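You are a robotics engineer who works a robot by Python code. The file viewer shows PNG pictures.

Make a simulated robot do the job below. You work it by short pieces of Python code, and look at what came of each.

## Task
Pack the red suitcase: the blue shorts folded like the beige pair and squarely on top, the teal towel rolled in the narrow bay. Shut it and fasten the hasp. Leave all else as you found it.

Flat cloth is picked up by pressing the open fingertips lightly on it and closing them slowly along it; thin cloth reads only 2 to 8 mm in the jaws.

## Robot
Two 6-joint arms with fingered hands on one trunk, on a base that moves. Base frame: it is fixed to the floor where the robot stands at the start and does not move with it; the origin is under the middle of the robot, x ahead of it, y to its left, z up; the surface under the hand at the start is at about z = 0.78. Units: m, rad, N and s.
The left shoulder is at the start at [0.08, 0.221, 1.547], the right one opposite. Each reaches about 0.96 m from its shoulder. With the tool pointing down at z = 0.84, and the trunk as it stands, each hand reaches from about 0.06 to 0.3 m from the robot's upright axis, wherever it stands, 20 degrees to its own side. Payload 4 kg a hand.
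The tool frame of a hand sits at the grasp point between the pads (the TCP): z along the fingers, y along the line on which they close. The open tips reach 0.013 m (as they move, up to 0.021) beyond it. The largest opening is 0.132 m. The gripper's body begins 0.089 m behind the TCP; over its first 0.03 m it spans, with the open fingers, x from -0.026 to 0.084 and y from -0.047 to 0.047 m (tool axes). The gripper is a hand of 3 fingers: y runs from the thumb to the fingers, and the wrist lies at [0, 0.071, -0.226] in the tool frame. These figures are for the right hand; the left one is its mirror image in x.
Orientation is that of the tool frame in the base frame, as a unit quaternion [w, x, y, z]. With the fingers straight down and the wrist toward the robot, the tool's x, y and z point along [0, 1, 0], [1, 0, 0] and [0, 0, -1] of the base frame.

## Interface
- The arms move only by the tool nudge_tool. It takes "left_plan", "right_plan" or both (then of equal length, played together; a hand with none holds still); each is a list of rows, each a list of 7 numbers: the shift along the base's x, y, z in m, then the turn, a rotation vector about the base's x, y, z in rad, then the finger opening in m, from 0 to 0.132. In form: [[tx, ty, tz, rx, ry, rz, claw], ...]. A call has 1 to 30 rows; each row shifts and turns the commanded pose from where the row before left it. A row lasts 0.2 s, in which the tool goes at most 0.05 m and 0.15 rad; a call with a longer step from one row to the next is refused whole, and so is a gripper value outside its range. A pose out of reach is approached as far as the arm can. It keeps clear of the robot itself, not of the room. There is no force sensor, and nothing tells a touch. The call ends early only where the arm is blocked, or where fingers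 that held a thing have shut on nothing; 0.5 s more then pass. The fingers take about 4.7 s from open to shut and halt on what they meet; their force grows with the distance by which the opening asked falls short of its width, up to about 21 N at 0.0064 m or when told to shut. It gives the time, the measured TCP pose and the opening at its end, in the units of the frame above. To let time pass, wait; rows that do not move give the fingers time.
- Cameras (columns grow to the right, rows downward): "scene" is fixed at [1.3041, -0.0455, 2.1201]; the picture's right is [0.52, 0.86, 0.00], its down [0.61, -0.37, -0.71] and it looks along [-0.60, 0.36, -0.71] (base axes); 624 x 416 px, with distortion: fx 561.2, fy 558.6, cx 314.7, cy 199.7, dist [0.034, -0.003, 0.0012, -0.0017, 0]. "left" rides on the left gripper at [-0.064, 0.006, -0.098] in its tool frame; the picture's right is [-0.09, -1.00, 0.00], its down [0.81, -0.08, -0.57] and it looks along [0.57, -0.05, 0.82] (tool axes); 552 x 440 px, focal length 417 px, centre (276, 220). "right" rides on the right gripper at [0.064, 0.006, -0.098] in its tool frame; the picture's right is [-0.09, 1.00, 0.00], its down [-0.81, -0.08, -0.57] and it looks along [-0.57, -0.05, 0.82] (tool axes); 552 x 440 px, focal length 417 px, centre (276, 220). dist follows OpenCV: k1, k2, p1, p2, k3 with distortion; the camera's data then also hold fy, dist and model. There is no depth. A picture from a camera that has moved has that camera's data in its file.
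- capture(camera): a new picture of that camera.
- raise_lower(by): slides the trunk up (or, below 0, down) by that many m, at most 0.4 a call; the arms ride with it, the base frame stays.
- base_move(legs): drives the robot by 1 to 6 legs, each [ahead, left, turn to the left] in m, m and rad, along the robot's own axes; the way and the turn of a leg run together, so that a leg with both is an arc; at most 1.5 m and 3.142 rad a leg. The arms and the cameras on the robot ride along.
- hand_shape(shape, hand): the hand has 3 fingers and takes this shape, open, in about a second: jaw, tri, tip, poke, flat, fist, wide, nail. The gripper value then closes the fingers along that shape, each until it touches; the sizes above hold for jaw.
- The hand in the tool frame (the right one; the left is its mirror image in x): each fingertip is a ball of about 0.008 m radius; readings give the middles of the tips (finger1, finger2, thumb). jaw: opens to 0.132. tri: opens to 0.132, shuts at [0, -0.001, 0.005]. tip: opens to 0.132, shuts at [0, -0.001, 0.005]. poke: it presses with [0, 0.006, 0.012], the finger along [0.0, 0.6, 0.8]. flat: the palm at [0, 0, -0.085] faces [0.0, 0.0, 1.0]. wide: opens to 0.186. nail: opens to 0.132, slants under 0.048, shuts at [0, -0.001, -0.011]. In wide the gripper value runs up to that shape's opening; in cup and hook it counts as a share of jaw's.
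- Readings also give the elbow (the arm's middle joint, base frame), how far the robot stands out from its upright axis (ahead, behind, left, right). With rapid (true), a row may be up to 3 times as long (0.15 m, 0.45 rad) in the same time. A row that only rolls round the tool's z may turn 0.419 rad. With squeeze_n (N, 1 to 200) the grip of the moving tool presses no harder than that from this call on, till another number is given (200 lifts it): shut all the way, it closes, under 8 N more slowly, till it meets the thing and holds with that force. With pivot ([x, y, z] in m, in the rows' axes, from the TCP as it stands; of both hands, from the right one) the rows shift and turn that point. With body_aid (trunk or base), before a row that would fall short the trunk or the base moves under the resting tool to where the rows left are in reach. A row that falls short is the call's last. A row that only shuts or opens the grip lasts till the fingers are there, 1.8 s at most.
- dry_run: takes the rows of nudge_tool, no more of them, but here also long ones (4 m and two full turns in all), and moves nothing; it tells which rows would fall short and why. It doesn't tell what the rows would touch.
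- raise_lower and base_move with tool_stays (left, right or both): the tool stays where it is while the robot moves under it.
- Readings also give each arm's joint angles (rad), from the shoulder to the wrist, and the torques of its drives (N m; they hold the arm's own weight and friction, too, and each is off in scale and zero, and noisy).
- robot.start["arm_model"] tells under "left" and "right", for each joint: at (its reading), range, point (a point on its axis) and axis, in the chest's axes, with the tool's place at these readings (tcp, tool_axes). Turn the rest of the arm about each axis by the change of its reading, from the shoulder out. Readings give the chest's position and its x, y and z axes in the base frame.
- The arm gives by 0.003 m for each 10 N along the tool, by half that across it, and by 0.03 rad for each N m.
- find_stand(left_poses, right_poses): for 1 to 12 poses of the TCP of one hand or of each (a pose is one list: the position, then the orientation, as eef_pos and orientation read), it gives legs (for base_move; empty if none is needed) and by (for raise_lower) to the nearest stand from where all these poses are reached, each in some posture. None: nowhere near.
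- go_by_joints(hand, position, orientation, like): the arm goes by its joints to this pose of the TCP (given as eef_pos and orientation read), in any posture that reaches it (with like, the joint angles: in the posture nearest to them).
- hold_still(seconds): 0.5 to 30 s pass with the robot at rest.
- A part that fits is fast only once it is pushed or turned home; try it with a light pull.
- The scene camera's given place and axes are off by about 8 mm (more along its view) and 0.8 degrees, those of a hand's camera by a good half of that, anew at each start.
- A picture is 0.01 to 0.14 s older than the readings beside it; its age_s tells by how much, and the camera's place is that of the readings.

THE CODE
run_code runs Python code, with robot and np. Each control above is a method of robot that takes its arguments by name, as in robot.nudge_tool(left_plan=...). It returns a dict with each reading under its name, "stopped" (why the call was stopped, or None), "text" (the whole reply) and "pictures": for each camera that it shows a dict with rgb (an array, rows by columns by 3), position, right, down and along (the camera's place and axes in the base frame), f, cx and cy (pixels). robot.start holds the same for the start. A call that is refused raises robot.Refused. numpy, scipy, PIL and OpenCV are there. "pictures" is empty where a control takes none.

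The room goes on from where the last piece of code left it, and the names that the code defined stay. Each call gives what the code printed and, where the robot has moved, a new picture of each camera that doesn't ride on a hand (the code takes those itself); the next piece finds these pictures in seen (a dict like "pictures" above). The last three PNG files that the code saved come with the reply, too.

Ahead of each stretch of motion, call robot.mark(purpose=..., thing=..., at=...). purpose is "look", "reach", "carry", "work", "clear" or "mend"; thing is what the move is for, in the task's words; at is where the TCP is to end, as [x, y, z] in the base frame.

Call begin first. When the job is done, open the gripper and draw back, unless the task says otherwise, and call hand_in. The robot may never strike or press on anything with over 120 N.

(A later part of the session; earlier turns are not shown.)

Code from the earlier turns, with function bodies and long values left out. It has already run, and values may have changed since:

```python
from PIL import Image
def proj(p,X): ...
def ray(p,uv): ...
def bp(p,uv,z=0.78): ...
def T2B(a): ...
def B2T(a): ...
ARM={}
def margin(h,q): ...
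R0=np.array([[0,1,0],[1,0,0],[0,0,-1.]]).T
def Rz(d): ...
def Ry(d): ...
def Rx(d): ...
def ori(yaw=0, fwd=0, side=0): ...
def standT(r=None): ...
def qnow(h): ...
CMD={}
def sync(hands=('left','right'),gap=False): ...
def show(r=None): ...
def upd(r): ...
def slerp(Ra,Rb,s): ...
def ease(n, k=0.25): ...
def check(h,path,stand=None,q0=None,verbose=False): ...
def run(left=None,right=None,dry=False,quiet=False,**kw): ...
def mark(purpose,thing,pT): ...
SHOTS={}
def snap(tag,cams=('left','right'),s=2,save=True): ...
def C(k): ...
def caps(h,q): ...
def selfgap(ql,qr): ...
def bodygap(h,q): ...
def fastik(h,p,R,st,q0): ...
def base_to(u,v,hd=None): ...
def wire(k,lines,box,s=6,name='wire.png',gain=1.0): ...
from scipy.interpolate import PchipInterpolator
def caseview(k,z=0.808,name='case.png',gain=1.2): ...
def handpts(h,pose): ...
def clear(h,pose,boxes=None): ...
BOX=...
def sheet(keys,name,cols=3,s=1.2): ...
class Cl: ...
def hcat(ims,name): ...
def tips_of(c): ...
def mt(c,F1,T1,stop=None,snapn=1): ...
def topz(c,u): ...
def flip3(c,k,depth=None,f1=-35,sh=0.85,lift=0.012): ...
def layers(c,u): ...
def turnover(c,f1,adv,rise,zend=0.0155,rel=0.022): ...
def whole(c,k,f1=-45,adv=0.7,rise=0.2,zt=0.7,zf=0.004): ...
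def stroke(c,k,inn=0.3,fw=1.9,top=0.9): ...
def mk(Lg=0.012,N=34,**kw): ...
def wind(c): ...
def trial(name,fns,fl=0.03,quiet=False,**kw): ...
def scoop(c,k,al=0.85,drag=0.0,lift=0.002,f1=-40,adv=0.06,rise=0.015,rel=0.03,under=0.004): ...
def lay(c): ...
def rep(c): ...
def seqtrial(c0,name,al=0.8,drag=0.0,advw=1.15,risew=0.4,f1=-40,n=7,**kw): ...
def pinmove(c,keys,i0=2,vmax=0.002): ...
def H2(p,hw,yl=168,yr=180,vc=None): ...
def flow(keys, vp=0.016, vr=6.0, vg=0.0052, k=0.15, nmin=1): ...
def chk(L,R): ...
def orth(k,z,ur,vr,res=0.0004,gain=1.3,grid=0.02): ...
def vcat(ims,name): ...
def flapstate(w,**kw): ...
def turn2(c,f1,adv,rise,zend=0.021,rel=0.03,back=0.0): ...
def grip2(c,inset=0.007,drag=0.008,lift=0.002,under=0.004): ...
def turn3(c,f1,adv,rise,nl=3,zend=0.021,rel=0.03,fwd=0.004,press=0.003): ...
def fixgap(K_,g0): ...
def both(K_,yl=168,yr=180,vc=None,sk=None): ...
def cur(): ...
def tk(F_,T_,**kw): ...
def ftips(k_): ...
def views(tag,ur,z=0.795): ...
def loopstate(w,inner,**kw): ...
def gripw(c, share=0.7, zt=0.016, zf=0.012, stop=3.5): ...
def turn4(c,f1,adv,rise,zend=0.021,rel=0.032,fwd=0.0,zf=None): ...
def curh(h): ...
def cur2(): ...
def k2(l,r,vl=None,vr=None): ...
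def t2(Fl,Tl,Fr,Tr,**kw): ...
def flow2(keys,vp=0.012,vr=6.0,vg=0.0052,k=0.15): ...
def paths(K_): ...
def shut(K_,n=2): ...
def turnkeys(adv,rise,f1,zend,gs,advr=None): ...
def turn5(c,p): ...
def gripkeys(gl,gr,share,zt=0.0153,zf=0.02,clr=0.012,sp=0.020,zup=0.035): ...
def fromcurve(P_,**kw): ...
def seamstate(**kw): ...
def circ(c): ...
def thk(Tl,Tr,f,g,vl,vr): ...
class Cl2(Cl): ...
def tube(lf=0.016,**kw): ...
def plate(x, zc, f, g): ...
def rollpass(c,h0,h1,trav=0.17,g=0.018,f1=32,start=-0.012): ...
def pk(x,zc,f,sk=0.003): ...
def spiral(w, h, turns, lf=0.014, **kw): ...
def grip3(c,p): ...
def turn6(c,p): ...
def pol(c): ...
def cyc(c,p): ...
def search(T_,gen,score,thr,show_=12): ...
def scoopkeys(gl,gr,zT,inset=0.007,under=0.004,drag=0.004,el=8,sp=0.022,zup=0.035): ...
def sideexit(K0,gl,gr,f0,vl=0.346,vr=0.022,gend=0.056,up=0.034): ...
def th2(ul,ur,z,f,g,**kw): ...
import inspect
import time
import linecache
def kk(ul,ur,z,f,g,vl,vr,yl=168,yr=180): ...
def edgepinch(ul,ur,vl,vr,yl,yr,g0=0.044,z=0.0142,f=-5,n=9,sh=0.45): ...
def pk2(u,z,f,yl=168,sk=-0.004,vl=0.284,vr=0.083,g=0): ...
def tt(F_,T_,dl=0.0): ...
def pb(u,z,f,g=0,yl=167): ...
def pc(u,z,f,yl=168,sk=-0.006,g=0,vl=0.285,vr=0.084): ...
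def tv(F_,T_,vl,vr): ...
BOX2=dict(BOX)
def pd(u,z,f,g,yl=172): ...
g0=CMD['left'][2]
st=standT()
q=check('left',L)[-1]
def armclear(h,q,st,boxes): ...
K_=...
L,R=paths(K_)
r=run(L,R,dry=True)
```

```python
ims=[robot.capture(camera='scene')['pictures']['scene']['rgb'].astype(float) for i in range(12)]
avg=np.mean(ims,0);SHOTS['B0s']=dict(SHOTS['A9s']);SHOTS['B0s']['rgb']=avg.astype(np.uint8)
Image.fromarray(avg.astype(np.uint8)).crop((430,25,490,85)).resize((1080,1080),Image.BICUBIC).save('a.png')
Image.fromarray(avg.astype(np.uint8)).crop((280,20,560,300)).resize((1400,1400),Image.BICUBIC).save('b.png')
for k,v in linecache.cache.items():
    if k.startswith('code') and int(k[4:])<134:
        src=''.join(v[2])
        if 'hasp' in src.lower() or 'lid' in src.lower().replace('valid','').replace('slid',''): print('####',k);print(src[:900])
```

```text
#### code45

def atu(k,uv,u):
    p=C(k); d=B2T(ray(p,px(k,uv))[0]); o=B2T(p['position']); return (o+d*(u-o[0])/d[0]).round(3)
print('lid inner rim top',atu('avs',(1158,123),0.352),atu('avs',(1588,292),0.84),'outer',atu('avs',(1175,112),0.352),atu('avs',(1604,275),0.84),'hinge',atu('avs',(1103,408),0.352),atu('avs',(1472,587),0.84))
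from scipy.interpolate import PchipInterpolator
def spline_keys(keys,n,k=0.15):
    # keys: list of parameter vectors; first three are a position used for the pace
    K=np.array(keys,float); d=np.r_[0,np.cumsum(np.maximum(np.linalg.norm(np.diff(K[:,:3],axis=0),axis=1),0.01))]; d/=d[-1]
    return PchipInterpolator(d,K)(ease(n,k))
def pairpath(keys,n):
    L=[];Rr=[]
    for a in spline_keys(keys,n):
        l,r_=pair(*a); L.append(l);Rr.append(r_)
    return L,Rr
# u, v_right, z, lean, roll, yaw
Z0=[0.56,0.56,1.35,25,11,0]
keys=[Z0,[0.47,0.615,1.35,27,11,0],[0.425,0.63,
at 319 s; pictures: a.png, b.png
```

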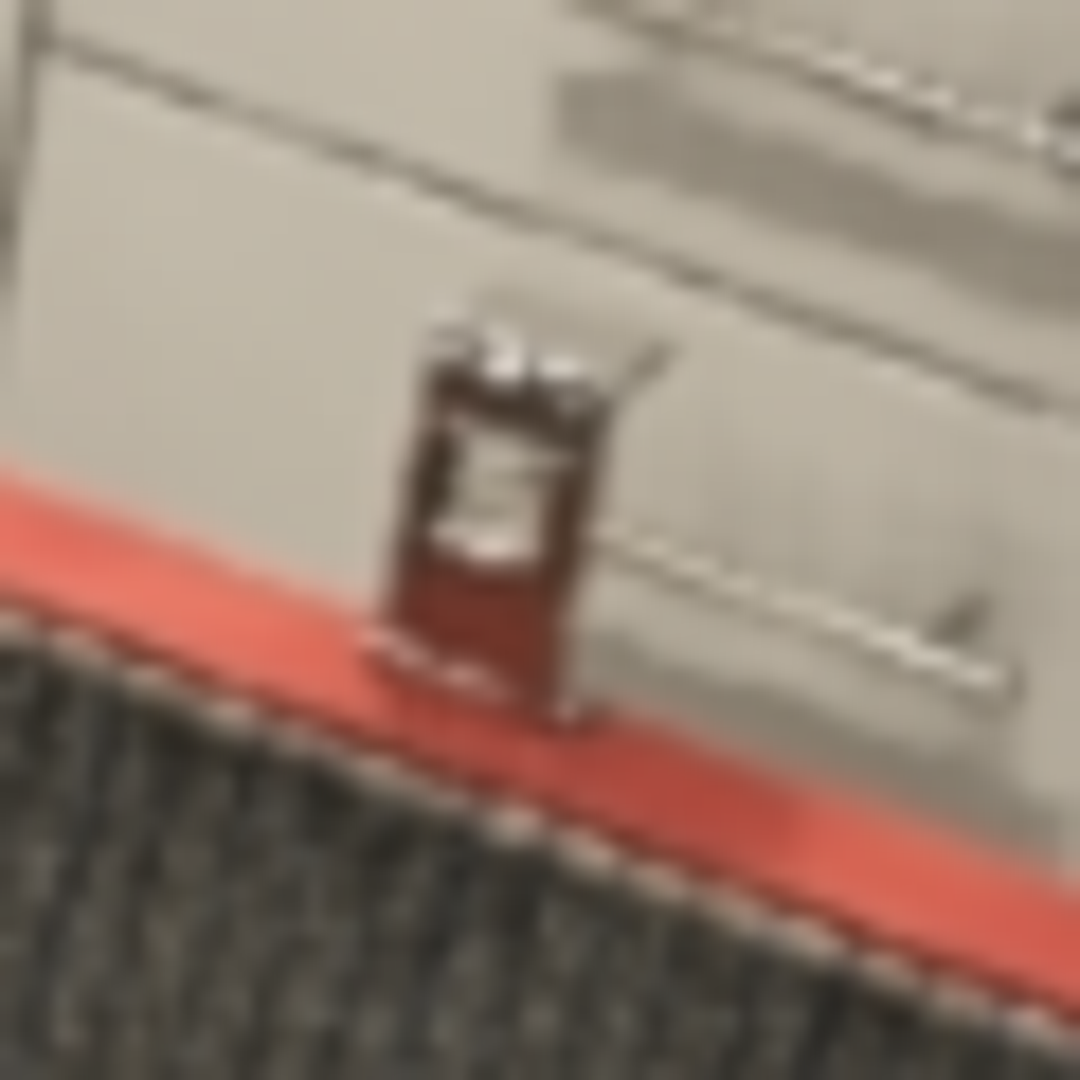

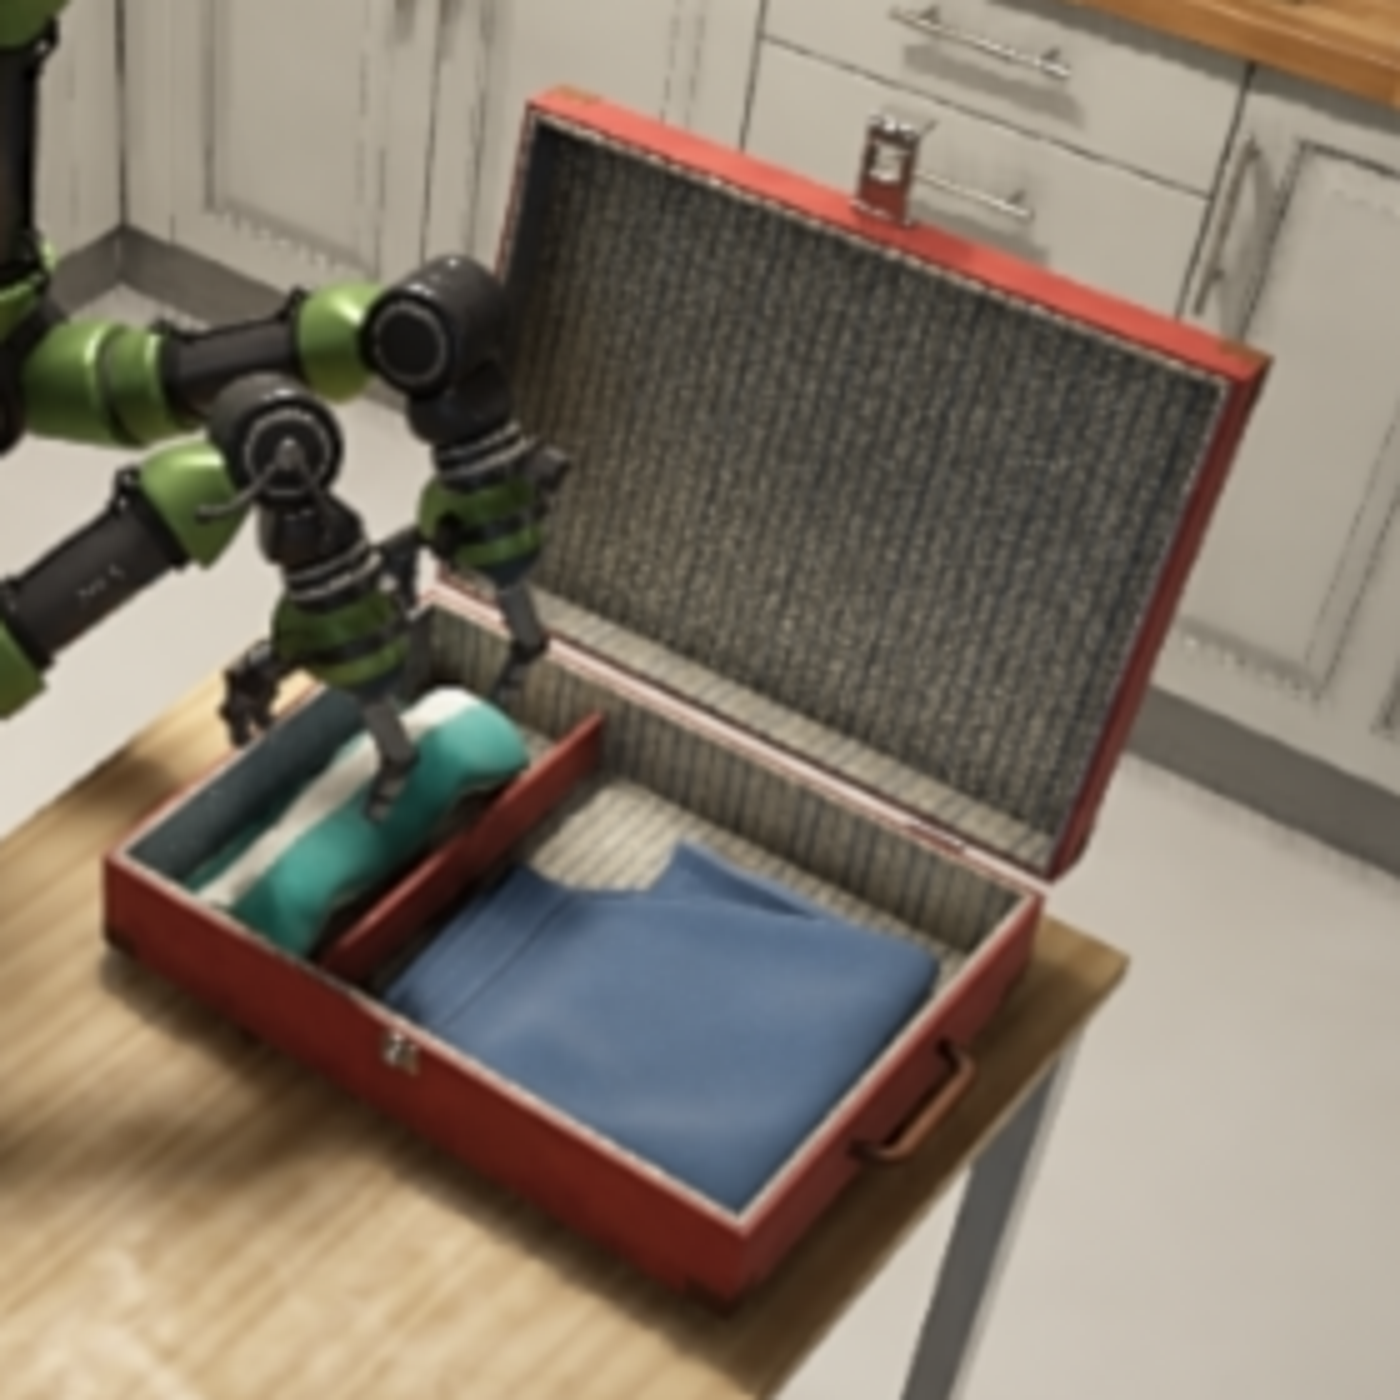

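```python
HG=np.array([0.852,0.867]);LA=0.357;LB=0.035
def lidpt(a,b,th): t=np.radians(th);return HG+a*np.array([-np.cos(t),np.sin(t)])+b*np.array([np.sin(t),np.cos(t)])
def lidab(P_,th): t=np.radians(th);d=np.atleast_2d(P_)-HG;return np.c_[d@[-np.cos(t),np.sin(t)],d@[np.sin(t),np.cos(t)]]
def boxd(X,b): b=np.array(b);return np.linalg.norm(np.maximum(0,np.maximum(b[:,0]-X,X-b[:,1])),axis=1)
def lidgap(X,r_,th):
    ab=lidab(X[:,1:],th);Y=np.c_[X[:,0],ab]
    bs=[((0.355,0.841),(0,LA),(LB-0.009,LB)),((0.355,0.841),(LA-0.009,LA),(0,LB)),((0.355,0.364),(0,LA),(0,LB)),((0.58,0.612),(LA,LA+0.06),(0.01,0.045))]
    return np.min([boxd(Y,b) for b in bs],0)-r_
def lidpose(th,phi,g,aF,bF,u=0.45,yaw=270):
    s=90-th+phi;R_=ori(yaw,0,s);F_=lidpt(aF,bF,th);p=np.array([u,*F_])-R_@np.array([0,g/2+0.008,0.0045]);return (p,R_,g)
def plays(pose,th):
    X,r_=handpts('right',pose);d=lidgap(X,r_,th);return round(d[:30].min(),4),round(d[30:45].min(),4),round(d[45:].min(),3)
for phi in (25,15,0,-15,-25,-32):
    for aF in (0.325,0.335,0.343):
        row=[]
        for bF in (0.0,-0.004,-0.008,-0.012):
            row.append((bF,plays(lidpose(60,phi,0.04,aF,bF),60)[:2]))
        print(phi,aF,[(b,float(x),float(y)) for b,(x,y) in row])
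st=standT()
for th,phi in [(102,25),(102,15),(80,10),(60,0),(40,-10),(20,-20),(4,-28)]:
    p,R_,g=lidpose(th,phi,0.04,0.34,-0.006);out=[]
    for q0 in ([0.3,0.5,1.5,0,-1,-0.6],[-0.5,0,1.8,-1,-1.4,-0.6],[0.3,0.5,1.5,1,-1,-1.6]):
        q=fastik('right',p,R_,st,np.array(q0))
        if q is not None: out.append((np.round(q,2).tolist(),round(margin('right',q).min(),2),bodygap('right',q)))
    print(th,phi,np.round(p,3),out[:2])
print(ARM['right']['rng'],qnow('right'),qnow('left'))
```

```text
25 0.325 [(0.0, 0.0126, 0.0073), (-0.004, 0.0141, 0.0033), (-0.008, 0.0159, -0.0007), (-0.012, 0.0174, -0.0047)]
25 0.335 [(0.0, 0.0033, 0.0073), (-0.004, 0.0051, 0.0034), (-0.008, 0.0068, -0.0006), (-0.012, 0.0092, -0.0044)]
25 0.343 [(0.0, -0.0035, 0.01), (-0.004, -0.0021, 0.0067), (-0.008, 0.0009, 0.0039), (-0.012, 0.0045, 0.0019)]
15 0.325 [(0.0, 0.0103, 0.0106), (-0.004, 0.0128, 0.0066), (-0.008, 0.015, 0.0026), (-0.012, 0.0174, -0.0014)]
15 0.335 [(0.0, 0.0023, 0.0106), (-0.004, 0.0046, 0.0066), (-0.008, 0.0068, 0.0026), (-0.012, 0.0092, -0.0014)]
15 0.343 [(0.0, -0.0035, 0.0106), (-0.004, -0.0021, 0.0066), (-0.008, 0.0009, 0.0026), (-0.012, 0.0045, -0.0014)]
0 0.325 [(0.0, 0.0047, 0.0125), (-0.004, 0.0085, 0.0085), (-0.008, 0.0124, 0.0045), (-0.012, 0.0157, 0.0005)]
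0 0.335 [(0.0, 0.0002, 0.0125), (-0.004, 0.0031, 0.0085), (-0.008, 0.0061, 0.0045), (-0.012, 0.0092, 0.0005)]
0 0.343 [(0.0, -0.0046, 0.0125), (-0.004, -0.0021, 0.0085), (-0.008, 0.0009, 0.0045), (-0.012, 0.0045, 0.0005)]
-15 0.325 [(0.0, -0.0012, 0.0106), (-0.004, 0.0028, 0.0066), (-0.008, 0.0068, 0.0026), (-0.012, 0.0108, -0.0014)]
-15 0.335 [(0.0, -0.0029, 0.0106), (-0.004, 0.0009, 0.0066), (-0.008, 0.0045, 0.0026), (-0.012, 0.0079, -0.0014)]
-15 0.343 [(0.0, -0.0059, 0.0106), (-0.004, -0.0021, 0.0066), (-0.008, 0.0009, 0.0026), (-0.012, 0.0045, -0.0014)]
-25 0.325 [(0.0, -0.0061, 0.0073), (-0.004, -0.0021, 0.0033), (-0.008, 0.0019, -0.0007), (-0.012, 0.0057, -0.0047)]
-25 0.335 [(0.0, -0.0051, 0.0073), (-0.004, -0.0012, 0.0033), (-0.008, 0.0028, -0.0007), (-0.012, 0.0068, -0.0047)]
-25 0.343 [(0.0, -0.0069, 0.0073), (-0.004, -0.0029, 0.0033), (-0.008, 0.0009, -0.0007), (-0.012, 0.0045, -0.0047)]
-32 0.325 [(0.0, -0.0098, 0.004), (-0.004, -0.0058, -0.0), (-0.008, -0.002, -0.004), (-0.012, 0.0015, -0.008)]
-32 0.335 [(0.0, -0.0077, 0.004), (-0.004, -0.0039, -0.0), (-0.008, 0.0001, -0.004), (-0.012, 0.0041, -0.008)]
-32 0.343 [(0.0, -0.0076, 0.004), (-0.004, -0.0036, -0.0), (-0.008, 0.0004, -0.004), (-0.012, 0.0044, -0.008)]
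102 25 [0.45  0.943 1.212] [([-0.96, 0.92, 1.39, 0.29, -1.43, 2.88], np.float64(0.12), np.float64(0.1)), ([-0.96, 0.92, 1.39, 0.29, -1.43, -3.4], np.float64(-0.4), np.float64(0.1))]
102 15 [0.45  0.945 1.207] [([-0.98, 1.04, 1.19, 0.23, -1.51, 2.88], np.float64(0.12), np.float64(0.105)), ([-0.98, 1.04, 1.2, 0.23, -1.51, -3.4], np.float64(-0.4), np.float64(0.105))]
80 10 [0.45  0.812 1.215] [([-0.84, 0.63, 1.98, 0.41, -1.62, 2.91], np.float64(0.09), np.float64(0.086)), ([-0.84, 0.63, 1.98, 0.41, -1.62, -3.37], np.float64(-0.37), np.float64(0.086))]
60 0 [0.45  0.699 1.176] [([-0.65, 0.27, 2.37, 0.63, -1.52, 2.84], np.float64(0.17), np.float64(0.033)), ([-0.65, 0.27, 2.37, 0.63, -1.52, -3.45], np.float64(-0.44), np.float64(0.033))]
40 -10 [0.45  0.606 1.102] [([-0.35, -0.17, 2.47, 1.02, -1.27, 2.44], np.float64(0.1), np.float64(0.037)), ([-0.35, -0.17, 2.47, 1.02, -1.27, -3.84], np.float64(-0.84), np.float64(0.037))]
20 -20 [0.45  0.545 1.002] [([-0.05, -0.43, 2.24, 1.5, -1.28, -4.46], np.float64(-1.46), np.float64(0.032)), ([-0.05, -0.43, 2.24, -4.79, -1.28, 1.82], np.float64(-1.92), np.float64(0.032))]
4 -28 [0.45  0.523 0.911] [([0.1, -0.44, 1.88, 1.73, -1.44, -4.85], np.float64(-1.85), np.float64(0.014)), ([0.1, -0.44, 1.88, -4.56, -1.44, 1.43], np.float64(-1.69), np.float64(0.014))]
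[[-1.8675  1.8675]
 [-1.1519  2.1642]
 [ 0.0349  2.5656]
 [-2.8623  2.8623]
 [-2.0071  2.0071]
 [-3.002   3.002 ]] [-0.881  0.038  2.007 -0.511 -1.761 -2.182] [ 0.007 -0.215  2.262  0.223 -1.534  2.8  ]
at 319 s; pictures: none, as the robot has not moved
```

```python
def lidpose(th,phi,g,aT,bT,u=0.45,psi=0):
    # thumb on the inner side; its ball centre at lid coordinates (aT,bT)
    s=90-th+phi;R_=Rx(s)@Ry(-psi)@Rz(90)@R0;T_=lidpt(aT,bT,th);p=np.array([u,*T_])-R_@np.array([0,-(g/2+0.008),0.0045]);return (p,R_,g)
res=[]
for h in ('left','right'):
  for zc in (1.409,1.5,1.58):
    st=list(standT());st[3]=zc
    for u in (0.42,0.50):
      for psi0,psi1 in ((0,0),(25,0),(25,25),(45,0),(45,25),(45,45),(65,30)):
        for ph0,ph1 in ((20,-25),):
            q=qnow(h).copy();q[5]+=(1.5 if h=='right' else -1.5);ms=[];bg=[];ok=True;qs=[]
            for s in np.linspace(0,1,9):
                th=102-98*s;p,R_,g=lidpose(th,ph0+(ph1-ph0)*s,0.04,0.34,-0.006,u,psi0+(psi1-psi0)*s)
                q2=fastik(h,p,R_,st,q)
                if q2 is None: ok=False;break
                q=q2;ms.append(margin(h,q).min());bg.append(bodygap(h,q));qs.append(q)
            if ok: res.append((round(min(ms),2),round(min(bg),3),h,zc,u,psi0,psi1,int(np.argmin(ms)),np.round(qs[0],1).tolist(),np.round(qs[-1],1).tolist()))
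for x in sorted(res,reverse=True)[:30]: print(x)
```

```text
(np.float64(0.06), np.float64(-0.031), 'left', 1.58, 0.5, 65, 30, 0, [0.8, -0.0, 2.0, 1.3, -1.9, 0.5], [-1.1, 0.1, 1.1, -0.5, -1.3, 2.2])
(np.float64(-0.08), np.float64(-0.0), 'left', 1.58, 0.5, 45, 45, 0, [0.7, 0.1, 2.1, 1.1, -2.1, 0.9], [-1.2, -0.0, 1.2, -0.6, -1.1, 2.1])
(np.float64(-0.08), np.float64(-0.018), 'left', 1.58, 0.5, 45, 0, 0, [0.7, 0.1, 2.1, 1.1, -2.1, 0.9], [-1.0, 0.5, 0.7, -0.3, -1.4, 2.4])
(np.float64(-0.08), np.float64(-0.038), 'left', 1.58, 0.5, 45, 25, 0, [0.7, 0.1, 2.1, 1.1, -2.1, 0.9], [-1.1, 0.2, 1.1, -0.5, -1.3, 2.2])
(np.float64(-0.1), np.float64(-0.009), 'left', 1.5, 0.5, 65, 30, 3, [0.8, 0.1, 2.2, 1.4, -2.0, 0.8], [-1.1, 0.1, 1.5, -0.5, -1.5, 2.1])
(np.float64(-0.13), np.float64(-0.06), 'left', 1.58, 0.42, 65, 30, 0, [1.1, -0.1, 2.1, 1.3, -2.1, 0.4], [-1.3, -0.0, 1.3, -0.5, -1.4, 2.3])
(np.float64(-0.18), np.float64(-0.002), 'left', 1.5, 0.5, 45, 45, 0, [0.7, 0.2, 2.2, 1.2, -2.2, 1.1], [-1.2, -0.1, 1.6, -0.6, -1.3, 2.0])
(np.float64(-0.18), np.float64(-0.024), 'left', 1.5, 0.5, 45, 25, 0, [0.7, 0.2, 2.2, 1.2, -2.2, 1.1], [-1.1, 0.1, 1.4, -0.5, -1.5, 2.1])
(np.float64(-0.23), np.float64(-0.007), 'left', 1.409, 0.5, 65, 30, 3, [0.8, 0.2, 2.3, 1.5, -2.0, 1.1], [-1.1, 0.0, 1.7, -0.5, -1.7, 1.9])
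(np.float64(-0.23), np.float64(-0.018), 'left', 1.5, 0.5, 45, 0, 2, [0.7, 0.2, 2.2, 1.2, -2.2, 1.1], [-1.0, 0.3, 1.1, -0.3, -1.7, 2.3])
(np.float64(-0.24), np.float64(-0.019), 'left', 1.58, 0.42, 45, 25, 0, [0.9, -0.0, 2.2, 1.2, -2.2, 0.8], [-1.3, 0.0, 1.3, -0.4, -1.4, 2.4])
(np.float64(-0.24), np.float64(-0.03), 'left', 1.58, 0.42, 45, 0, 0, [0.9, -0.0, 2.2, 1.2, -2.2, 0.8], [-1.1, 0.2, 1.0, -0.2, -1.6, 2.5])
(np.float64(-0.24), np.float64(-0.034), 'left', 1.58, 0.42, 45, 45, 0, [0.9, -0.0, 2.2, 1.2, -2.2, 0.8], [-1.4, -0.1, 1.4, -0.6, -1.2, 2.3])
(np.float64(-0.26), np.float64(-0.034), 'left', 1.5, 0.42, 65, 30, 3, [1.1, -0.0, 2.3, 1.5, -2.2, 0.8], [-1.3, -0.1, 1.6, -0.5, -1.6, 2.2])
(np.float64(-0.28), np.float64(-0.014), 'left', 1.58, 0.5, 25, 0, 0, [0.6, 0.2, 2.1, 0.9, -2.3, 1.2], [-1.0, 0.5, 0.7, -0.3, -1.4, 2.4])
(np.float64(-0.28), np.float64(-0.038), 'left', 1.58, 0.5, 25, 25, 0, [0.6, 0.2, 2.1, 0.9, -2.3, 1.2], [-1.1, 0.2, 1.1, -0.5, -1.3, 2.2])
(np.float64(-0.31), np.float64(-0.002), 'left', 1.409, 0.5, 45, 45, 2, [0.7, 0.4, 2.3, 1.4, -2.3, 1.5], [-1.2, -0.1, 1.8, -0.6, -1.5, 1.8])
(np.float64(-0.32), np.float64(-0.011), 'left', 1.5, 0.42, 45, 25, 0, [0.9, 0.1, 2.3, 1.4, -2.3, 1.1], [-1.3, -0.0, 1.6, -0.4, -1.6, 2.2])
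(np.float64(-0.32), np.float64(-0.026), 'left', 1.5, 0.42, 45, 45, 0, [0.9, 0.1, 2.3, 1.4, -2.3, 1.1], [-1.4, -0.2, 1.7, -0.6, -1.4, 2.2])
(np.float64(-0.34), np.float64(-0.037), 'left', 1.5, 0.42, 45, 0, 1, [0.9, 0.1, 2.3, 1.4, -2.3, 1.1], [-1.1, 0.2, 1.4, -0.2, -1.8, 2.4])
(np.float64(-0.4), np.float64(-0.01), 'left', 1.58, 0.42, 25, 25, 0, [0.7, 0.1, 2.2, 1.0, -2.4, 1.1], [-1.3, 0.0, 1.3, -0.4, -1.4, 2.4])
(np.float64(-0.4), np.float64(-0.022), 'left', 1.409, 0.5, 45, 25, 3, [0.7, 0.4, 2.3, 1.4, -2.3, 1.5], [-1.1, 0.1, 1.7, -0.5, -1.8, 2.0])
(np.float64(-0.4), np.float64(-0.024), 'left', 1.5, 0.5, 25, 25, 1, [0.6, 0.4, 2.2, 1.1, -2.4, 1.5], [-1.1, 0.1, 1.4, -0.5, -1.5, 2.1])
(np.float64(-0.4), np.float64(-0.03), 'left', 1.58, 0.42, 25, 0, 0, [0.7, 0.1, 2.2, 1.0, -2.4, 1.1], [-1.1, 0.2, 1.0, -0.2, -1.6, 2.5])
(np.float64(-0.42), np.float64(-0.024), 'left', 1.409, 0.42, 45, 45, 3, [0.9, 0.4, 2.4, 1.7, -2.3, 1.6], [-1.4, -0.2, 2.0, -0.6, -1.6, 2.0])
(np.float64(-0.44), np.float64(-0.013), 'left', 1.5, 0.5, 25, 0, 2, [0.6, 0.4, 2.2, 1.1, -2.4, 1.5], [-1.0, 0.3, 1.1, -0.3, -1.7, 2.3])
(np.float64(-0.44), np.float64(-0.016), 'left', 1.409, 0.42, 65, 30, 3, [1.1, 0.2, 2.4, 1.7, -2.2, 1.1], [-1.3, -0.1, 1.9, -0.5, -1.8, 2.1])
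(np.float64(-0.49), np.float64(-0.01), 'left', 1.58, 0.5, 0, 0, 0, [0.4, 0.4, 1.9, 0.8, -2.5, 1.5], [-1.0, 0.5, 0.7, -0.3, -1.4, 2.4])
(np.float64(-0.51), np.float64(-0.011), 'left', 1.5, 0.42, 25, 25, 0, [0.7, 0.3, 2.3, 1.3, -2.5, 1.5], [-1.3, -0.0, 1.6, -0.4, -1.6, 2.2])
(np.float64(-0.52), np.float64(-0.011), 'left', 1.409, 0.42, 45, 25, 3, [0.9, 0.4, 2.4, 1.7, -2.3, 1.6], [-1.3, -0.0, 1.8, -0.5, -1.9, 2.1])
at 319 s; pictures: none, as the robot has not moved
```

```python
def sidepose(th,phi,psi,g,uT,aT,bT):
    # near side edge; thumb on the inner side with its ball at (uT,aT,bT); psi 90: pointing along +u; phi>0: pointing from the outer face inward
    R_=Rx(90-th)@Rz(-phi)@Ry(-psi)@Rz(90)@R0;T_=lidpt(aT,bT,th);p=np.array([uT,*T_])-R_@np.array([0,-(g/2+0.008),0.0045]);return (p,R_,g)
res=[];t0=time.time()
for h in ('left',):
  for u0,v0 in ((0.0,0.46),(-0.08,0.46),(-0.16,0.46)):
   for zc in (1.409,1.5):
    st=[u0,v0,14.3,zc]
    for psi0,psi1 in ((90,90),(65,65),(65,90),(90,65),(45,90)):
        for ph0,ph1 in ((0,20),(-20,25),(20,25)):
            q=np.array([0.3,0.0,2.0,0.8,-1.3,0.6]);ms=[];bg=[];ok=True;qs=[]
            for s in np.linspace(0,1,7):
                th=102-98*s;p,R_,g=sidepose(th,ph0+(ph1-ph0)*s,psi0+(psi1-psi0)*s,0.04,0.37,0.32,-0.006)
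                q2=fastik(h,p,R_,st,q)
                if q2 is None: ok=False;break
                q=q2;ms.append(margin(h,q).min());bg.append(bodygap(h,q));qs.append(q)
            if ok: res.append((round(float(min(ms)),2),round(float(min(bg)),3),h,u0,zc,psi0,psi1,ph0,ph1,int(np.argmin(ms)),np.round(qs[0],1).tolist(),np.round(qs[-1],1).tolist()))
print(time.time()-t0)
for u0 in (0.0,-0.08,-0.16):
    for x in sorted([r_ for r_ in res if r_[3]==u0 and r_[1]>0.0],reverse=True)[:7]: print(x)
```

```text
0.8486018180847168
(-0.04, 0.003, 'left', 0.0, 1.409, 90, 90, 20, 25, 1, [0.9, 0.2, 1.8, 2.0, -2.0, 0.7], [-0.9, -0.4, 2.1, -0.2, -1.4, 0.7])
(-0.11, 0.006, 'left', 0.0, 1.409, 90, 65, 20, 25, 3, [0.9, 0.2, 1.8, 2.0, -2.0, 0.7], [-1.1, -0.2, 2.0, -0.5, -1.7, 1.2])
(-0.16, 0.003, 'left', 0.0, 1.409, 65, 90, 0, 20, 3, [0.9, 0.2, 2.2, 1.7, -2.0, 1.2], [-1.0, -0.4, 2.1, -0.3, -1.3, 0.8])
(-0.18, 0.017, 'left', 0.0, 1.409, 65, 90, 20, 25, 0, [0.9, 0.3, 1.9, 1.9, -2.2, 1.1], [-0.9, -0.4, 2.1, -0.2, -1.4, 0.7])
(-0.2, 0.02, 'left', 0.0, 1.409, 45, 90, 0, 20, 3, [0.8, 0.4, 2.2, 1.7, -2.2, 1.6], [-1.0, -0.4, 2.1, -0.3, -1.3, 0.8])
(-0.2, 0.006, 'left', 0.0, 1.409, 65, 65, 20, 25, 2, [0.9, 0.3, 1.9, 1.9, -2.2, 1.1], [-1.1, -0.2, 2.0, -0.5, -1.7, 1.2])
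(-0.23, 0.002, 'left', 0.0, 1.409, 65, 65, -20, 25, 2, [0.9, 0.0, 2.4, 1.4, -1.8, 1.4], [-1.1, -0.2, 2.0, -0.5, -1.7, 1.2])
(0.31, 0.002, 'left', -0.08, 1.5, 90, 90, 0, 20, 3, [0.8, -0.0, 1.8, 1.7, -1.7, 0.4], [-0.8, -0.2, 1.7, -0.2, -1.0, 0.6])
(0.21, 0.005, 'left', -0.08, 1.5, 90, 65, 0, 20, 3, [0.8, -0.0, 1.8, 1.7, -1.7, 0.4], [-1.0, -0.0, 1.5, -0.5, -1.4, 1.2])
(0.17, 0.012, 'left', -0.08, 1.5, 65, 90, 0, 20, 0, [0.7, 0.1, 1.9, 1.5, -1.8, 0.9], [-0.8, -0.2, 1.7, -0.2, -1.0, 0.6])
(0.16, 0.008, 'left', -0.08, 1.5, 65, 90, -20, 25, 2, [0.7, -0.0, 2.2, 1.3, -1.5, 1.1], [-0.8, -0.2, 1.7, -0.2, -1.1, 0.6])
(0.15, 0.017, 'left', -0.08, 1.5, 65, 65, 0, 20, 3, [0.7, 0.1, 1.9, 1.5, -1.8, 0.9], [-1.0, -0.0, 1.5, -0.5, -1.4, 1.2])
(0.11, 0.01, 'left', -0.08, 1.5, 65, 65, -20, 25, 2, [0.7, -0.0, 2.2, 1.3, -1.5, 1.1], [-1.0, -0.0, 1.5, -0.4, -1.4, 1.1])
(0.1, 0.017, 'left', -0.08, 1.409, 90, 90, 0, 20, 3, [0.8, 0.0, 2.0, 1.7, -1.6, 0.7], [-0.8, -0.2, 2.0, -0.2, -1.3, 0.6])
(0.48, 0.018, 'left', -0.16, 1.5, 90, 90, 0, 20, 3, [0.6, 0.1, 1.7, 1.7, -1.5, 0.4], [-0.7, -0.0, 1.5, -0.2, -1.0, 0.5])
(0.47, 0.011, 'left', -0.16, 1.5, 90, 90, -20, 25, 2, [0.5, -0.1, 1.9, 1.5, -1.1, 0.5], [-0.7, -0.0, 1.5, -0.1, -1.1, 0.5])
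(0.33, 0.011, 'left', -0.16, 1.5, 65, 90, -20, 25, 2, [0.5, 0.1, 2.0, 1.2, -1.4, 1.1], [-0.7, -0.0, 1.5, -0.1, -1.1, 0.5])
(0.31, 0.018, 'left', -0.16, 1.5, 65, 90, 0, 20, 0, [0.6, 0.2, 1.8, 1.4, -1.7, 0.9], [-0.7, -0.0, 1.5, -0.2, -1.0, 0.5])
(0.29, 0.021, 'left', -0.16, 1.409, 90, 90, 0, 20, 3, [0.6, 0.2, 1.9, 1.7, -1.5, 0.6], [-0.7, -0.1, 1.8, -0.2, -1.3, 0.5])
(0.29, 0.011, 'left', -0.16, 1.5, 45, 90, -20, 25, 2, [0.5, 0.3, 1.9, 1.1, -1.7, 1.5], [-0.7, -0.0, 1.5, -0.1, -1.1, 0.5])
(0.27, 0.012, 'left', -0.16, 1.409, 90, 90, -20, 25, 3, [0.5, 0.0, 2.1, 1.4, -1.1, 0.8], [-0.7, -0.0, 1.8, -0.1, -1.4, 0.4])
at 319 s; pictures: none, as the robot has not moved
```

```python
for nm,uv in [('fridge',(127,215)),('fridge2',(28,280)),('drawers',(130,196)),('corner',(304,76)),('mid',(240,118)),('far',(520,175)),('far2',(622,222))]:
    print(nm,np.round(B2T(bp(C('A9s'),[np.array(uv,float)],0.0))[0],2))
def hpose(s,psi,P_,g=0.03,yaw=90):
    R_=Rx(s)@Ry(-psi)@Rz(yaw)@R0;return (np.array(P_)-R_@np.array([0,g/2+0.008,0.0045]),R_,g)
res=[]
for hd in (14.3,25,35):
  for u0 in (-0.04,-0.08,-0.12):
   for v0 in (0.38,0.46):
    for zc in (1.409,):
        st=[u0,v0,hd,zc];q=np.array([0.3,0.0,2.0,0.8,-1.3,0.6]);ms=[];bg=[];ok=True
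        for s in np.linspace(0,1,7):
            th=102-98*s;p,R_,g=sidepose(th,0+20*s,90,0.04,0.37,0.32,-0.006);q2=fastik('left',p,R_,st,q)
            if q2 is None: ok=False;break
            q=q2;ms.append(margin('left',q).min());bg.append(bodygap('left',q))
        if not ok: continue
        qs=fastik('left',[0.50,0.60,0.915],ori(180,10),st,np.array([-0.4,0.2,1.6,0,-1.2,2.5]))
        hs=[]
        for s_,P_ in ((40,(0.596,0.445,0.91)),(62,(0.596,0.484,0.835))):
            p,R_,g=hpose(s_,0,P_);qh=fastik('right',p,R_,st,np.array([-0.5,0.3,1.5,-0.5,-1.2,-0.7]));hs.append(None if qh is None else (round(float(margin('right',qh).min()),2),np.round(qh,1).tolist()))
        print(hd,u0,v0,'lid',round(min(ms),2),round(min(bg),3),'steady',None if qs is None else round(margin('left',qs).min(),2),'hasp',hs)
```

```text
Traceback (most recent call last):
  File "code166", line 2, in <module>
    print(nm,np.round(B2T(bp(C('A9s'),[np.array(uv,float)],0.0))[0],2))
                          ~~^^^^^^^^^^^^^^^^^^^^^^^^^^^^^^^^^^^
  File "code2", line 23, in bp
    d=ray(p,uv); t=(z-p['position'][2])/d[:,2]
  File "code2", line 19, in ray
    n=cv2.undistortPoints(uv,K_(p),np.array(p.get('dist',np.zeros(5)),float)).reshape(-1,2)
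                             ~~^^^
TypeError: 'numpy.ndarray' object is not callable
at 319 s; pictures: none, as the robot has not moved
```

```python
src=inspect.getsource(ray);print(src)
def Kmat(p): return np.array([[p['f'],0,p['cx']],[0,p.get('fy',p['f']),p['cy']],[0,0,1.]])
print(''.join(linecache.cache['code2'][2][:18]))
exec(src.replace('K_(p)','Kmat(p)'))
for nm,uv in [('fridge',(127,215)),('fridge2',(28,280)),('drawers',(130,196)),('corner',(304,76)),('mid',(240,118)),('far',(520,175)),('far2',(622,222))]:
    print(nm,np.round(B2T(bp(C('A9s'),[np.array(uv,float)],0.0))[0],2))
def hpose(s,psi,P_,g=0.03,yaw=90):
    R_=Rx(s)@Ry(-psi)@Rz(yaw)@R0;return (np.array(P_)-R_@np.array([0,g/2+0.008,0.0045]),R_,g)
for hd in (14.3,25,35):
  for u0 in (-0.04,-0.08,-0.12):
   for v0 in (0.38,0.46):
    for zc in (1.409,):
        st=[u0,v0,hd,zc];q=np.array([0.3,0.0,2.0,0.8,-1.3,0.6]);ms=[];bg=[];ok=True
        for s in np.linspace(0,1,7):
            th=102-98*s;p,R_,g=sidepose(th,0+20*s,90,0.04,0.37,0.32,-0.006);q2=fastik('left',p,R_,st,q)
            if q2 is None: ok=False;break
            q=q2;ms.append(margin('left',q).min());bg.append(bodygap('left',q))
        if not ok: continue
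        qs=fastik('left',[0.50,0.60,0.915],ori(180,10),st,np.array([-0.4,0.2,1.6,0,-1.2,2.5]))
        hs=[]
        for s_,P_ in ((40,(0.596,0.445,0.91)),(62,(0.596,0.484,0.835))):
            p,R_,g=hpose(s_,0,P_);qh=fastik('right',p,R_,st,np.array([-0.5,0.3,1.5,-0.5,-1.2,-0.7]));hs.append(None if qh is None else (round(float(margin('right',qh).min()),2),np.round(qh,1).tolist()))
        print(hd,u0,v0,'lid',round(min(ms),2),round(min(bg),3),'steady',None if qs is None else round(margin('left',qs).min(),2),'hasp',hs)
```

```text
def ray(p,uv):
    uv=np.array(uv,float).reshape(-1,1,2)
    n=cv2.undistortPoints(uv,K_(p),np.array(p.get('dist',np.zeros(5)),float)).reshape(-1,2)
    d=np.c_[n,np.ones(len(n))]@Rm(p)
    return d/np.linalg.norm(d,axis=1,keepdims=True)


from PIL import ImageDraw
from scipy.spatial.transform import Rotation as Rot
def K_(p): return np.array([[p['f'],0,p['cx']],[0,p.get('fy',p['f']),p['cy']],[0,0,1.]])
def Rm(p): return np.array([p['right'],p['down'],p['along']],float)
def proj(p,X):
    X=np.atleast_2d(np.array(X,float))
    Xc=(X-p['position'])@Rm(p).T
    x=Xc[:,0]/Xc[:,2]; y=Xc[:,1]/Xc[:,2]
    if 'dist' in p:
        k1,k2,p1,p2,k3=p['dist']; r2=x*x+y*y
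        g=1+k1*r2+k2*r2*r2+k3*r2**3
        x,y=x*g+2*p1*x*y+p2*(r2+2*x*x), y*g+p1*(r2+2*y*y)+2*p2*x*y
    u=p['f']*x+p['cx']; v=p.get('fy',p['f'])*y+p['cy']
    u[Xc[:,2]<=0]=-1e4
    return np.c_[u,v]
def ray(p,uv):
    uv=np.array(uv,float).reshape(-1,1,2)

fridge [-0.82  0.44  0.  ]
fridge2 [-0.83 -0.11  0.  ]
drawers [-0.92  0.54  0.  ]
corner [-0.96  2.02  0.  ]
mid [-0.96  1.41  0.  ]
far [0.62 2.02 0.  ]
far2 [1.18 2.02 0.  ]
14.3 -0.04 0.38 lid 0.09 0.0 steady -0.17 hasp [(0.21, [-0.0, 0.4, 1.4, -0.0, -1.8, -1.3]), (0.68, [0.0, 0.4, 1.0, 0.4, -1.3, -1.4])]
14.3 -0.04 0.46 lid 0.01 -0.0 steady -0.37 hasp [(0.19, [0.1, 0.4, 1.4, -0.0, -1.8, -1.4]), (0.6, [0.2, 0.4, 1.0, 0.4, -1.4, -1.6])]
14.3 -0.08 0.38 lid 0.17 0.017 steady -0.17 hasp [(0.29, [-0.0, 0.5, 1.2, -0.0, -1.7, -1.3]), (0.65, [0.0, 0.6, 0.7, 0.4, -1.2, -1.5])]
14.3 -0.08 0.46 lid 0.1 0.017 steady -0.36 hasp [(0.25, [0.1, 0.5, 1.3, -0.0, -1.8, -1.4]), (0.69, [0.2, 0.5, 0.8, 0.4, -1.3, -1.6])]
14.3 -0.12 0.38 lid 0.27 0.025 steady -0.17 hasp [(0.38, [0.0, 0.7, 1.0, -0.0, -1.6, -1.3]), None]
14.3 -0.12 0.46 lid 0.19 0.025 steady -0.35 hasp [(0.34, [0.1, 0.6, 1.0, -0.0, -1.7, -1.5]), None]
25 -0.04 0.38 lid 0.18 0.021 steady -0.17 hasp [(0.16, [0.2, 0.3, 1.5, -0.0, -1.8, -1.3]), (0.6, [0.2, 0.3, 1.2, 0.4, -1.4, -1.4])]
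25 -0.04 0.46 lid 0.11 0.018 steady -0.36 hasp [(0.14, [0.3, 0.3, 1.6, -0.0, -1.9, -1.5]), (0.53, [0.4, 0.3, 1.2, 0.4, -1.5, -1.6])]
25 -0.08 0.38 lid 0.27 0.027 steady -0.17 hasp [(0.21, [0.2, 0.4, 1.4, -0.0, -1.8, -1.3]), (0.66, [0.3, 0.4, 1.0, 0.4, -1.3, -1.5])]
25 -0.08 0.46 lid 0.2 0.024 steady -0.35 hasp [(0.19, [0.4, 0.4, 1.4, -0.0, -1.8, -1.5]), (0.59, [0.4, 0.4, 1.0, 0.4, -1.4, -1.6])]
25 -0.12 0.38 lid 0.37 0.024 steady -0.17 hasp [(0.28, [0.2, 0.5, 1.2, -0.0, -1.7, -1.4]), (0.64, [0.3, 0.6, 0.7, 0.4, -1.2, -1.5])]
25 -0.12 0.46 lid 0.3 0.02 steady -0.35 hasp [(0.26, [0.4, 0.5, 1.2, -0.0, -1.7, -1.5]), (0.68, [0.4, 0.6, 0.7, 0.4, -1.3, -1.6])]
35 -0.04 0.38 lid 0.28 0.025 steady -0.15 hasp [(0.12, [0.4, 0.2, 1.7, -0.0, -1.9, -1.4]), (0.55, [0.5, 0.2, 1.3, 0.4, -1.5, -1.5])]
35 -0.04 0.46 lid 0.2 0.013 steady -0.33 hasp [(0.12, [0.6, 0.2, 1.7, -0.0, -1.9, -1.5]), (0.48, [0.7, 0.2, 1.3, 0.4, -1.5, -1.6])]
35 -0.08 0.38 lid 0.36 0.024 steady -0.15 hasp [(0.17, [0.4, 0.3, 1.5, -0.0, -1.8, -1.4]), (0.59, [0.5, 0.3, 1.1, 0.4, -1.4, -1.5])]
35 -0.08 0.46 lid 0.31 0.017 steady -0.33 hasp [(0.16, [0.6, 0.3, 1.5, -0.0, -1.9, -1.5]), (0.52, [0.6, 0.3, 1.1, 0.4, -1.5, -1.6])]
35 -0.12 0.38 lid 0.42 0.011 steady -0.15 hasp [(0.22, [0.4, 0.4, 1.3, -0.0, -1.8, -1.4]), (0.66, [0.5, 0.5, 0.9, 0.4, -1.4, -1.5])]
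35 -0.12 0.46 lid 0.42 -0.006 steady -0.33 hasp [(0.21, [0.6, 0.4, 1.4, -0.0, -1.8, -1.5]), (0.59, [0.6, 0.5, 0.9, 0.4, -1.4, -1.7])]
at 319 s; pictures: none, as the robot has not moved
```

```python
leg=base_to(-0.095,0.395,28);print(leg)
mark('reach','red suitcase lid',[0.365,0.936,1.176])
r=upd(robot.base_move(legs=[leg]));sync();show();print(r['text'][-200:])
snap('B1',cams=('left','right','scene'),save=False);sheet(['B1l','B1r'],'a.png',cols=2,s=1.3)
```

```text
[-0.21937773644106823, 0.014198576198800057, 0.23679540694132362]
t 320.9 stopped None stand [-0.107  0.389 27.478  1.409]
left [0.1492 0.7514 0.9264] err [0. 0. 0.] rot [0. 0. 0.] gap 0.0815 tips [[-0.0116, 0.0499, 0.0047], [0.0115, 0.0502, 0.0046], [-0.0001, -0.0505, 0.0043]]
    q [0.009, -0.213, 0.0, 2.26, 0.225, -1.532, 2.798] tau [-0.27, 7.03, -0.13, 6.66, 0.08, 0.63, -0.04]
right [0.1834 0.6044 0.9266] err [0. 0. 0.] rot [0. 0. 0.] gap 0.0845 tips [[0.0114, 0.0484, 0.0061], [-0.0126, 0.0484, 0.0056], [-0.0001, -0.0508, 0.0043]]
    q [-0.881, 0.038, 0.0, 2.005, -0.511, -1.759, -2.182] tau [0.0, 8.93, 1.77, 7.83, -0.03, 0.1, -0.14]
ading: [-0.2215, 0.3351, 0.815]
stands out: [0.47, 0.29, 0.3, 0.32]
chest position: [-0.2293, 0.3318, 1.4092]
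chest axes: [[0.6861, 0.7275, 0.0045], [-0.7275, 0.6861, -0.001], [-0.0038, -0.0026, 1.0]]
at 321 s; pictures: scene, a.png
```

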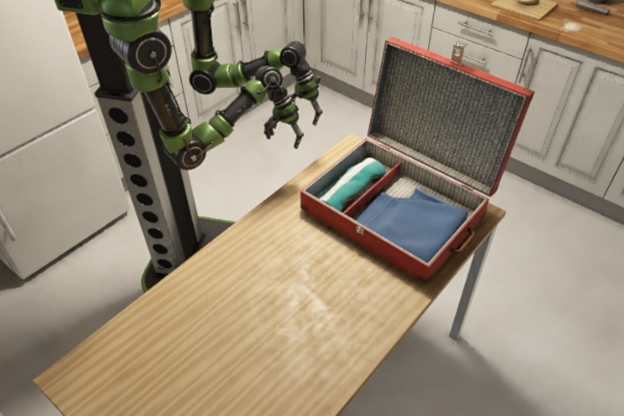

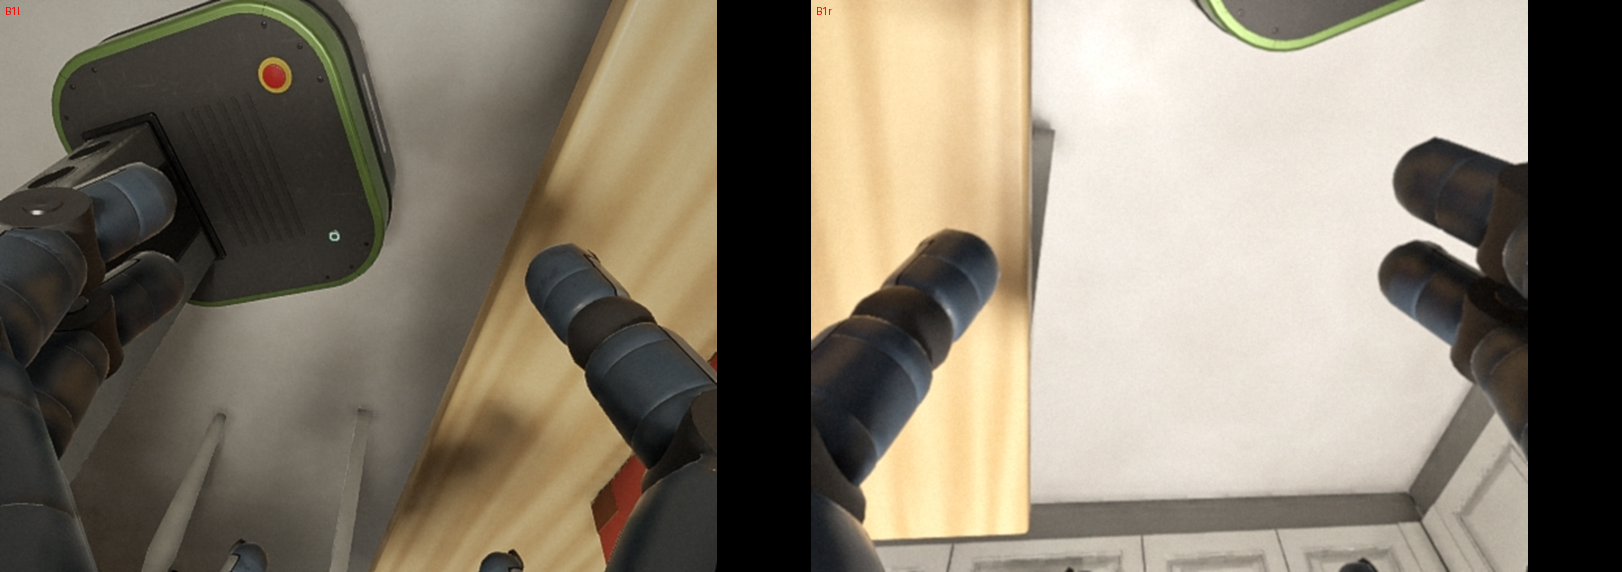

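```python
ims=[robot.capture(camera='scene')['pictures']['scene']['rgb'].astype(float) for i in range(8)]
SHOTS['B1s']['rgb']=np.mean(ims,0).astype(np.uint8);caseview('B1s',z=0.812)
def curve(h,mids,end,n,k=0.25):
    a=CMD[h];P_=np.array([a[0]]+list(mids)+[end[0]],float);d=np.r_[0,np.cumsum(np.linalg.norm(np.diff(P_,axis=0),axis=1))];f=PchipInterpolator(d/d[-1],P_);out=[];g=a[2]
    for s in ease(n,k):
        g1=a[2]+(end[2]-a[2])*s
        if abs(g1-g)>=0.003: g=g1
        out.append((f(min(s,1)),slerp(a[1],end[1],s),g))
    return out
preL=sidepose(102,0,90,0.07,0.305,0.32,-0.0255);stbR=hpose(50,0,(0.585,0.385,0.935),g=0.02);print(preL[0],stbR[0])
L=curve('left',[(0.225,0.86,1.05)],preL,22);R=curve('right',[(0.36,0.47,0.965)],stbR,22)
ql=check('left',L);qr=check('right',R)
print('self',min(selfgap(a,b) for a,b in zip(ql,qr)),'body',min(bodygap('left',q) for q in ql),min(bodygap('right',q) for q in qr),'clear',min(clear('left',p) for p in L),min(clear('right',p) for p in R))
r=run(L,R,dry=True)
PL=[sidepose(102-98*s,20*s,90,0.04,0.37,0.32,-0.006) for s in np.linspace(0,1,15)]
q2=check('left',PL,q0=ql[-1]);print(min(selfgap(a,qr[-1]) for a in q2),min(bodygap('left',q) for q in q2))
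X,r_=handpts('right',R[-1]);print('right hand to the lid sweep',min(lidgap(X,r_,th).min() for th in range(0,100,4)))
```

```text
[0.3005 0.9356 1.1764] [0.585  0.37   0.9241]
left worst margin (rad,row,joint) (np.float64(0.18), 7, 2) max joint step 0.14 end q [ 0.58  0.22  1.8   1.77 -1.67  0.63]
right worst margin (rad,row,joint) (np.float64(0.08), 13, 4) max joint step 0.1 end q [ 0.45  0.4   1.41  0.18 -1.81 -1.5 ]
self (np.float64(0.034), 'wr', 'wr') body 0.01 -0.003 clear (np.float64(0.041), 'lid') (np.float64(0.071), 'front')
left rows 22 max step 0.0193 0.118
right rows 22 max step 0.0267 0.106
every row is in reach
left fingertips at the last pose, as now bent (base frame): [[-0.033, 1.035, 1.176], [-0.031, 1.03, 1.153], [-0.001, 0.94, 1.185]]
right fingertips at the last pose, as now bent (base frame): [[0.411, 0.574, 0.956], [0.434, 0.582, 0.956], [0.444, 0.516, 0.88]]
left worst margin (rad,row,joint) (np.float64(0.35), 8, 2) max joint step 0.15 end q [-0.7  -0.12  1.87 -0.05 -1.23  0.25]
(np.float64(0.158), 'cam', 'elb') 0.024
right hand to the lid sweep 0.0444152564946897
at 321 s; pictures: scene, case.png
```

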